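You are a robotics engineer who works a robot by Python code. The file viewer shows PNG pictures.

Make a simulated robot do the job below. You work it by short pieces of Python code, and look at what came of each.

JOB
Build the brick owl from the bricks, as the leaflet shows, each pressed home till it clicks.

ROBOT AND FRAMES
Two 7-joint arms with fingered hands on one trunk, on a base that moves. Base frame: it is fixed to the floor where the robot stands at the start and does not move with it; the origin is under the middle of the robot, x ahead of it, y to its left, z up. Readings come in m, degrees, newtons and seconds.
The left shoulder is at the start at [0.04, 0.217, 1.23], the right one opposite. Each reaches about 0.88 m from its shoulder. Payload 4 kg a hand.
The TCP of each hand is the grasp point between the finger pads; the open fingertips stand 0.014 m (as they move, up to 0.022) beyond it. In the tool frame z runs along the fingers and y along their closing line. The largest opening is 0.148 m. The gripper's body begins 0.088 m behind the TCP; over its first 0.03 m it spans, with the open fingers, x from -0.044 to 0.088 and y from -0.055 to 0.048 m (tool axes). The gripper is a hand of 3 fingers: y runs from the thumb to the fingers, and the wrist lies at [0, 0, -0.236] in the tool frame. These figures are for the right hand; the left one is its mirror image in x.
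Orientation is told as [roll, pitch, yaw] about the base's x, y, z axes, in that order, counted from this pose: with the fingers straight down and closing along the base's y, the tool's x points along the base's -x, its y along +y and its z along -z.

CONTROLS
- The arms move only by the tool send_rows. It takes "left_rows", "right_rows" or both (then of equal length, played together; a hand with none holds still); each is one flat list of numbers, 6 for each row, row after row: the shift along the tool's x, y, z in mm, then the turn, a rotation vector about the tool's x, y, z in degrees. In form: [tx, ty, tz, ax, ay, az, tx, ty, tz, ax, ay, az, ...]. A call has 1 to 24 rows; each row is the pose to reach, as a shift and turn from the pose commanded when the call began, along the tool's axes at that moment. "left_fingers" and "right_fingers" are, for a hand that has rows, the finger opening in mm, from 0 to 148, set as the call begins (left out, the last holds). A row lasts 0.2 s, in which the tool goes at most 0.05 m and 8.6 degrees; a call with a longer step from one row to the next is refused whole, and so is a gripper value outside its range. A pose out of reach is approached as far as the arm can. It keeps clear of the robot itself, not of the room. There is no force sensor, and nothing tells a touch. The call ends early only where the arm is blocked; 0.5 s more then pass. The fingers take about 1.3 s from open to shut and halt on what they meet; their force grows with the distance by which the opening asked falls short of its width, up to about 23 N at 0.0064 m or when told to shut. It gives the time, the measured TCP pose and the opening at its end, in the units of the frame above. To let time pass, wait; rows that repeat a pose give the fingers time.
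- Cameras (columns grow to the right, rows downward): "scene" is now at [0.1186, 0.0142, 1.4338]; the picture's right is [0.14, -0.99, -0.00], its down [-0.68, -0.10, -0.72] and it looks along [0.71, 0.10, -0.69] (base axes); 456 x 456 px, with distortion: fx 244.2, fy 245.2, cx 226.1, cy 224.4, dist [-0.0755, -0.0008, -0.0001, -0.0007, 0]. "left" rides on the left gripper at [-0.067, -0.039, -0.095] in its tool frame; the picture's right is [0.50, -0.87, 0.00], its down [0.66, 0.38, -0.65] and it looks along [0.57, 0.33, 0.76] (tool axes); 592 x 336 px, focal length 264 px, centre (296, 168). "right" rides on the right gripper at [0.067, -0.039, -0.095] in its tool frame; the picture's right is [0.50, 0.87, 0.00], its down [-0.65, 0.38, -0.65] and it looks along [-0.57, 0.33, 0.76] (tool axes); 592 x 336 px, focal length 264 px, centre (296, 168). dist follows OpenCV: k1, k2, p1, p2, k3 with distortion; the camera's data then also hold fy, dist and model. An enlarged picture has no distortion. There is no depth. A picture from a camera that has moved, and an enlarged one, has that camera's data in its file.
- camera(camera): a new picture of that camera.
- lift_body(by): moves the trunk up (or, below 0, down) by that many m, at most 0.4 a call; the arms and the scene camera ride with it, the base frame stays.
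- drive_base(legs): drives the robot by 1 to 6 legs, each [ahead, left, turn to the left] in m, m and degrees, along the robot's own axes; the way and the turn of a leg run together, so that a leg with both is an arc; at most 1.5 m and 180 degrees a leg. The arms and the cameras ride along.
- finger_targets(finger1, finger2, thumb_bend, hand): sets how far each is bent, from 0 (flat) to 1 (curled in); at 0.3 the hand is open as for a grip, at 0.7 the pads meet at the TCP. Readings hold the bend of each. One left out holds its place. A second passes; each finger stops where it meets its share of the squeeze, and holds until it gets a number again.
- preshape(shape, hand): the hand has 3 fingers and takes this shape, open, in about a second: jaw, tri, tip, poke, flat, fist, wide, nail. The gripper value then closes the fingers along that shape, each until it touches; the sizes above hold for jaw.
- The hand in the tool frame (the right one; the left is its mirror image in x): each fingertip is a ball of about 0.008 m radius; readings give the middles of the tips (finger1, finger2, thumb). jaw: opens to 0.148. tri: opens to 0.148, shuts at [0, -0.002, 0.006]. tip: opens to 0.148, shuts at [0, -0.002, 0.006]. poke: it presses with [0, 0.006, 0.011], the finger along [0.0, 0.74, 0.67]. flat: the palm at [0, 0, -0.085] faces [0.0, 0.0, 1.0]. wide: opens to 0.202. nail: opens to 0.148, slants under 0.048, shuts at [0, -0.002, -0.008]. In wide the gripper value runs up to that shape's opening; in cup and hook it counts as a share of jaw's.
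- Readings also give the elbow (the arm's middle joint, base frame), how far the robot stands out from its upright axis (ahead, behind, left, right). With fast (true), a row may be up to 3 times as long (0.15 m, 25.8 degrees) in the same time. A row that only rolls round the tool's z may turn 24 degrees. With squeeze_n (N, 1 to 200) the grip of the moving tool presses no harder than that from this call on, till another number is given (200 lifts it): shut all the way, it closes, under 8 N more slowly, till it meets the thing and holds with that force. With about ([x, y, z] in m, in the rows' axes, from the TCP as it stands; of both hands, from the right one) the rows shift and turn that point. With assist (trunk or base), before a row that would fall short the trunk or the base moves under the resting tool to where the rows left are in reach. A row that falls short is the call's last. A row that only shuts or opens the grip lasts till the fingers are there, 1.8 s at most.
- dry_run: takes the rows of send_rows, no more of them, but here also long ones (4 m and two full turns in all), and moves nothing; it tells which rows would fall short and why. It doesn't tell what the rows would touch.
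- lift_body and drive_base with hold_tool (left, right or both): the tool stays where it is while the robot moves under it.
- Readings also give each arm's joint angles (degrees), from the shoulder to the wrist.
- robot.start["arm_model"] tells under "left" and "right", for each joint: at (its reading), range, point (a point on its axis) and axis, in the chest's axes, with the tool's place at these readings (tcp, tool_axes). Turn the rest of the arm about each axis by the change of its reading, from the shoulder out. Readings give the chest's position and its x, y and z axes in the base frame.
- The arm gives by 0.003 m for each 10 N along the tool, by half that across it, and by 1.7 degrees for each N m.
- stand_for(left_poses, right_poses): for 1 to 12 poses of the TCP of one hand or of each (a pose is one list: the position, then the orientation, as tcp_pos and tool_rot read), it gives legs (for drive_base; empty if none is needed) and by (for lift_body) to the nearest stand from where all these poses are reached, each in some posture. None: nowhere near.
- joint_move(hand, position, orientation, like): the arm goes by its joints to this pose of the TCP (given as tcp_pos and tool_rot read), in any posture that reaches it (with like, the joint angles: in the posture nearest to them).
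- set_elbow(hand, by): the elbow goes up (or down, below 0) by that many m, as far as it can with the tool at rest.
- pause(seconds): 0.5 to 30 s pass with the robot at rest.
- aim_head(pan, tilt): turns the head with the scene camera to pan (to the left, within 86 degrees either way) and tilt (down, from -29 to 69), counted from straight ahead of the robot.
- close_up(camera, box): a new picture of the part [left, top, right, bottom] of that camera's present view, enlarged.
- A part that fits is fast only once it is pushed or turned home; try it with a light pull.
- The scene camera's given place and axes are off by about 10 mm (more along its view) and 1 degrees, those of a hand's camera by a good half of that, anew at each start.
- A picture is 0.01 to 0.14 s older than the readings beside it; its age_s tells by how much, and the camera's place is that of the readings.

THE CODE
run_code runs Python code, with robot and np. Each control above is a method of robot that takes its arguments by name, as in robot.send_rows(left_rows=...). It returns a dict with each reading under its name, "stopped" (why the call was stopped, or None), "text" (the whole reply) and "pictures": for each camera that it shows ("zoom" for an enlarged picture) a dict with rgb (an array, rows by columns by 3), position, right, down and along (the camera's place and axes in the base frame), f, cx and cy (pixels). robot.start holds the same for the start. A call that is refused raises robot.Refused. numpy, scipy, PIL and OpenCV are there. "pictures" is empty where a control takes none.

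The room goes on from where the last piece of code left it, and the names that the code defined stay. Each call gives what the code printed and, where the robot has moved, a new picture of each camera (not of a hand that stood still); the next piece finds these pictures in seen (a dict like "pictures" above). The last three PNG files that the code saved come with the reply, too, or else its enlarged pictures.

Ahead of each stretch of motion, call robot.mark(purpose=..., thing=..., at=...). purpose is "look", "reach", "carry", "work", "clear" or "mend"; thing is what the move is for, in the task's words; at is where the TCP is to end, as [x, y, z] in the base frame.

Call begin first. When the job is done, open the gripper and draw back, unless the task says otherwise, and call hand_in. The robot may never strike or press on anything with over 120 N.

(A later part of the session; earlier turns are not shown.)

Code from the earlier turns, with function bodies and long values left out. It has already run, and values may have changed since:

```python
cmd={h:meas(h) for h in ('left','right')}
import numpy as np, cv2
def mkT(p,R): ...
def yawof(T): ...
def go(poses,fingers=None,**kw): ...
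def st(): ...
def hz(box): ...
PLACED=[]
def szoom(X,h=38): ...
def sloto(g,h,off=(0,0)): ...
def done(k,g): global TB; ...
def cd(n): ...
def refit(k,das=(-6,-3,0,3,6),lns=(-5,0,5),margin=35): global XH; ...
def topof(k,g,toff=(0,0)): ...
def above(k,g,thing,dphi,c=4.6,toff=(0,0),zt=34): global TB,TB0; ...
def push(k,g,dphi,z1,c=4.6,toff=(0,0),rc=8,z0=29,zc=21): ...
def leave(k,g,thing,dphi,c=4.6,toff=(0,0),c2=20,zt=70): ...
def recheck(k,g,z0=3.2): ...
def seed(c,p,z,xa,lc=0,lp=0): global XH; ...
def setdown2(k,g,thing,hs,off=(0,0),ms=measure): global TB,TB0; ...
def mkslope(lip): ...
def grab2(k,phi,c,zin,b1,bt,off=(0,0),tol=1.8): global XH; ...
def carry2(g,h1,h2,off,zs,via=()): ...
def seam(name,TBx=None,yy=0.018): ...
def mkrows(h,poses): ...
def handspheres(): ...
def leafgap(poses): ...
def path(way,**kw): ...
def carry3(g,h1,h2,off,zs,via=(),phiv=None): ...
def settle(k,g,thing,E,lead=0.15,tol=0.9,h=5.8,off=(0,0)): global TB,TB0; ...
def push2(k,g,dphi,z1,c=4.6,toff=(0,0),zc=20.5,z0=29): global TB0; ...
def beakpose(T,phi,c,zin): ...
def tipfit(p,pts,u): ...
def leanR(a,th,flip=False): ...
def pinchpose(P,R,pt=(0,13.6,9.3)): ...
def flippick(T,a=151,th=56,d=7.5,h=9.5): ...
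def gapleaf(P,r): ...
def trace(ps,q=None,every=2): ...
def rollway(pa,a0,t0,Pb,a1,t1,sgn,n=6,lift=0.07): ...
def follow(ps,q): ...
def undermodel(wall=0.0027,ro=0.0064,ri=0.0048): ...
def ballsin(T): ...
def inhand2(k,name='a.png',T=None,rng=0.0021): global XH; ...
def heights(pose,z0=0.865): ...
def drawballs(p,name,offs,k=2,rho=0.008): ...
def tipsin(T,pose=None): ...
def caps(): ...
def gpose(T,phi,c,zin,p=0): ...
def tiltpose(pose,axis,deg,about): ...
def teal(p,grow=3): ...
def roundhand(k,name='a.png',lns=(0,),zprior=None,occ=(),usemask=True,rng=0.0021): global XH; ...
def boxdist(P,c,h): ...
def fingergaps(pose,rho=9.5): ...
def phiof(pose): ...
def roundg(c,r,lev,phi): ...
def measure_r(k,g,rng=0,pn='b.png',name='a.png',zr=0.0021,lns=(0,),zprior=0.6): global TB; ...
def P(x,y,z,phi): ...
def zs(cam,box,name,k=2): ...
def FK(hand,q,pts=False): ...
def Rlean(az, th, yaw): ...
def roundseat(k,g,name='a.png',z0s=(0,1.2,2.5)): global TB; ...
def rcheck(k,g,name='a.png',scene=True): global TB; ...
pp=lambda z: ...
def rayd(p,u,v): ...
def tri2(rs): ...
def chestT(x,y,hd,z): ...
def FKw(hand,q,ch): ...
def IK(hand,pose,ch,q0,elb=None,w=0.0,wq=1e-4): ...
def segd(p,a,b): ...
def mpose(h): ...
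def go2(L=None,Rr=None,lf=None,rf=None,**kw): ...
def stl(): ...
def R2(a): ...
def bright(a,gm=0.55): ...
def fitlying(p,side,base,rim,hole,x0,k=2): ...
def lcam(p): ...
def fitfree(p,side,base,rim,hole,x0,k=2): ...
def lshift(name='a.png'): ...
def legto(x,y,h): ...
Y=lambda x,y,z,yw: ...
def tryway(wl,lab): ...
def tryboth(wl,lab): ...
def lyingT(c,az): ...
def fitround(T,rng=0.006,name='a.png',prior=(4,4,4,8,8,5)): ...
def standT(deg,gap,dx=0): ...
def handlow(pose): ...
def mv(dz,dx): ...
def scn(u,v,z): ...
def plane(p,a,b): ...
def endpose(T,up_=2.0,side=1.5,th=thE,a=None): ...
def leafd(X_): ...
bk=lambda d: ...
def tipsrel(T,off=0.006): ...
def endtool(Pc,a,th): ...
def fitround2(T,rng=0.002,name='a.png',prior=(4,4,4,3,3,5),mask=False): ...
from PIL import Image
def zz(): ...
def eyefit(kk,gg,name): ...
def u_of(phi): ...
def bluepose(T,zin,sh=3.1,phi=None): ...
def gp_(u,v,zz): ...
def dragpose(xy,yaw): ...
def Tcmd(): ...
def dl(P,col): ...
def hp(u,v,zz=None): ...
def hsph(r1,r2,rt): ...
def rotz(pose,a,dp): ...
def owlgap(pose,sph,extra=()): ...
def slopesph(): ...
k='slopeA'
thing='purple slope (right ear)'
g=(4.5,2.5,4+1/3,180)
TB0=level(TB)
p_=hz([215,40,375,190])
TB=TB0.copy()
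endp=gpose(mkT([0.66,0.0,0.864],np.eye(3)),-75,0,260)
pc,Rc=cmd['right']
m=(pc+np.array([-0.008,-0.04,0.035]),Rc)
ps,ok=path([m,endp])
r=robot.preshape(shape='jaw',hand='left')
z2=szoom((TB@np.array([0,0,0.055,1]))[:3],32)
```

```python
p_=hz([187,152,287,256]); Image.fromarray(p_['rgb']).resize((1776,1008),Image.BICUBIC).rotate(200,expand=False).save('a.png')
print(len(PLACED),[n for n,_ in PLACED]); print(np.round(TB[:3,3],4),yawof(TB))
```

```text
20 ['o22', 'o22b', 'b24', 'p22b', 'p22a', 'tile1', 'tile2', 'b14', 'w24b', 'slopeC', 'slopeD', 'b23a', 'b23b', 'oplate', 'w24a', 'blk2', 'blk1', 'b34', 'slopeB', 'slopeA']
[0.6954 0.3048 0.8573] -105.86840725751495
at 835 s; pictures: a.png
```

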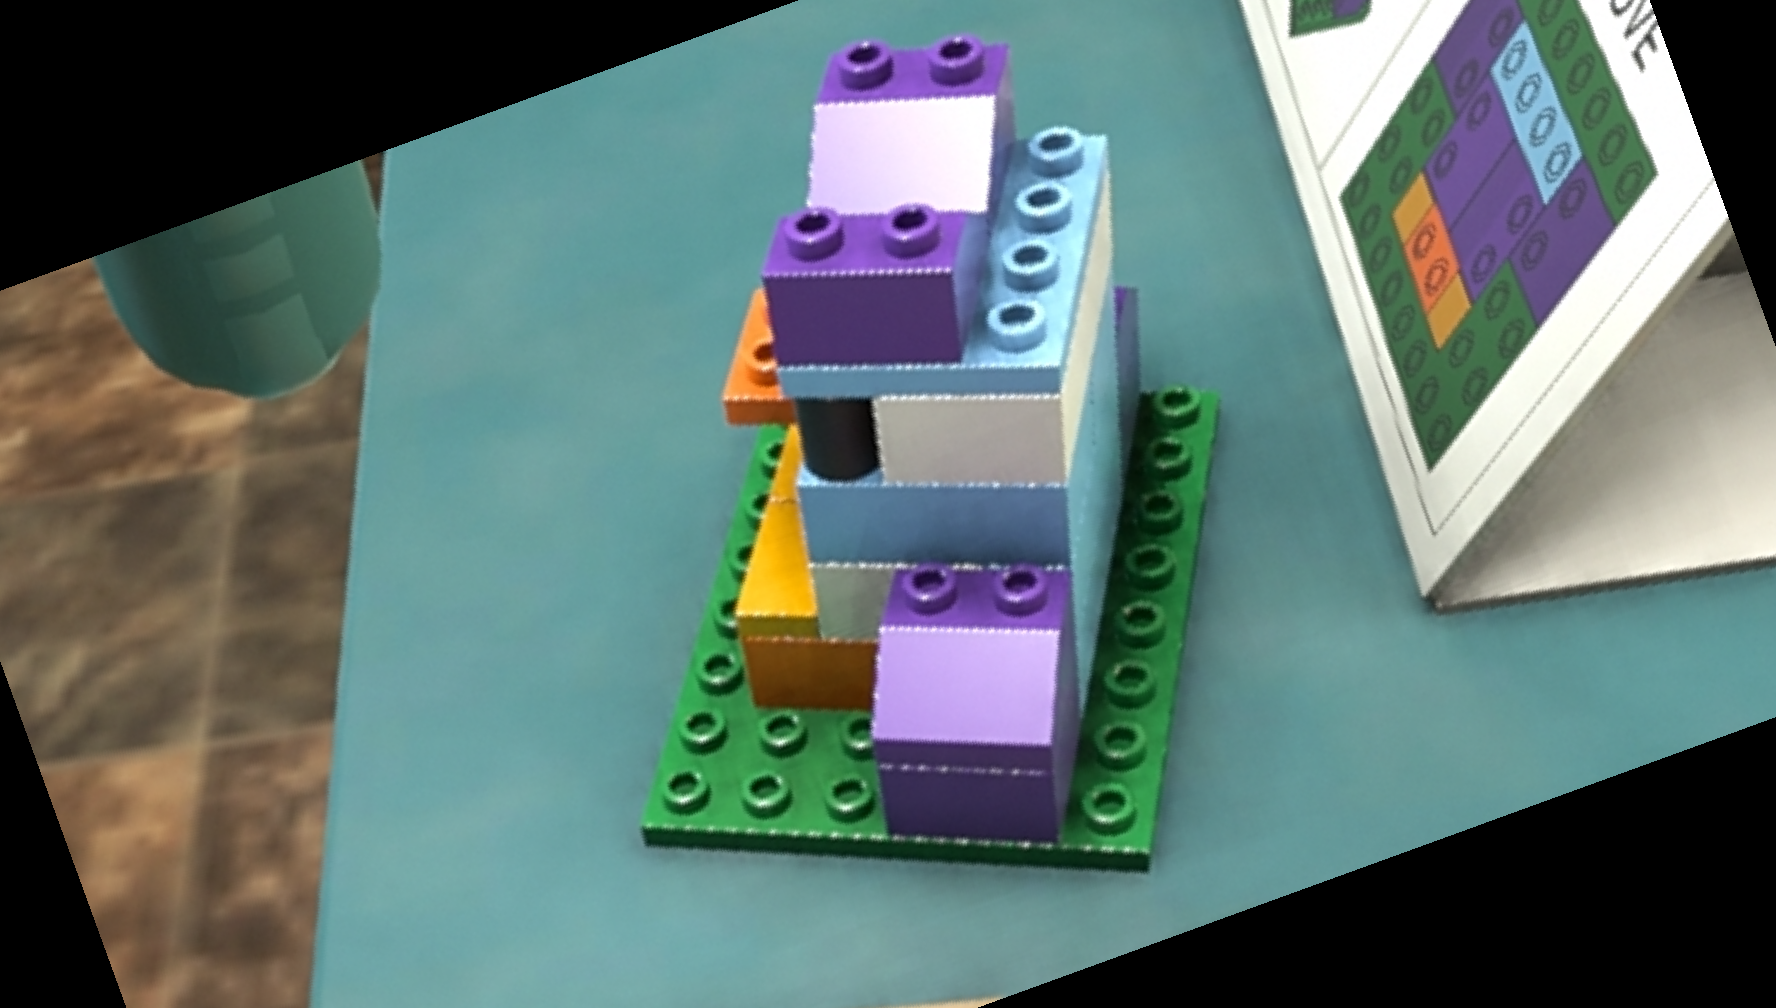

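Request:
hand_in()

```text
Handed in.
```

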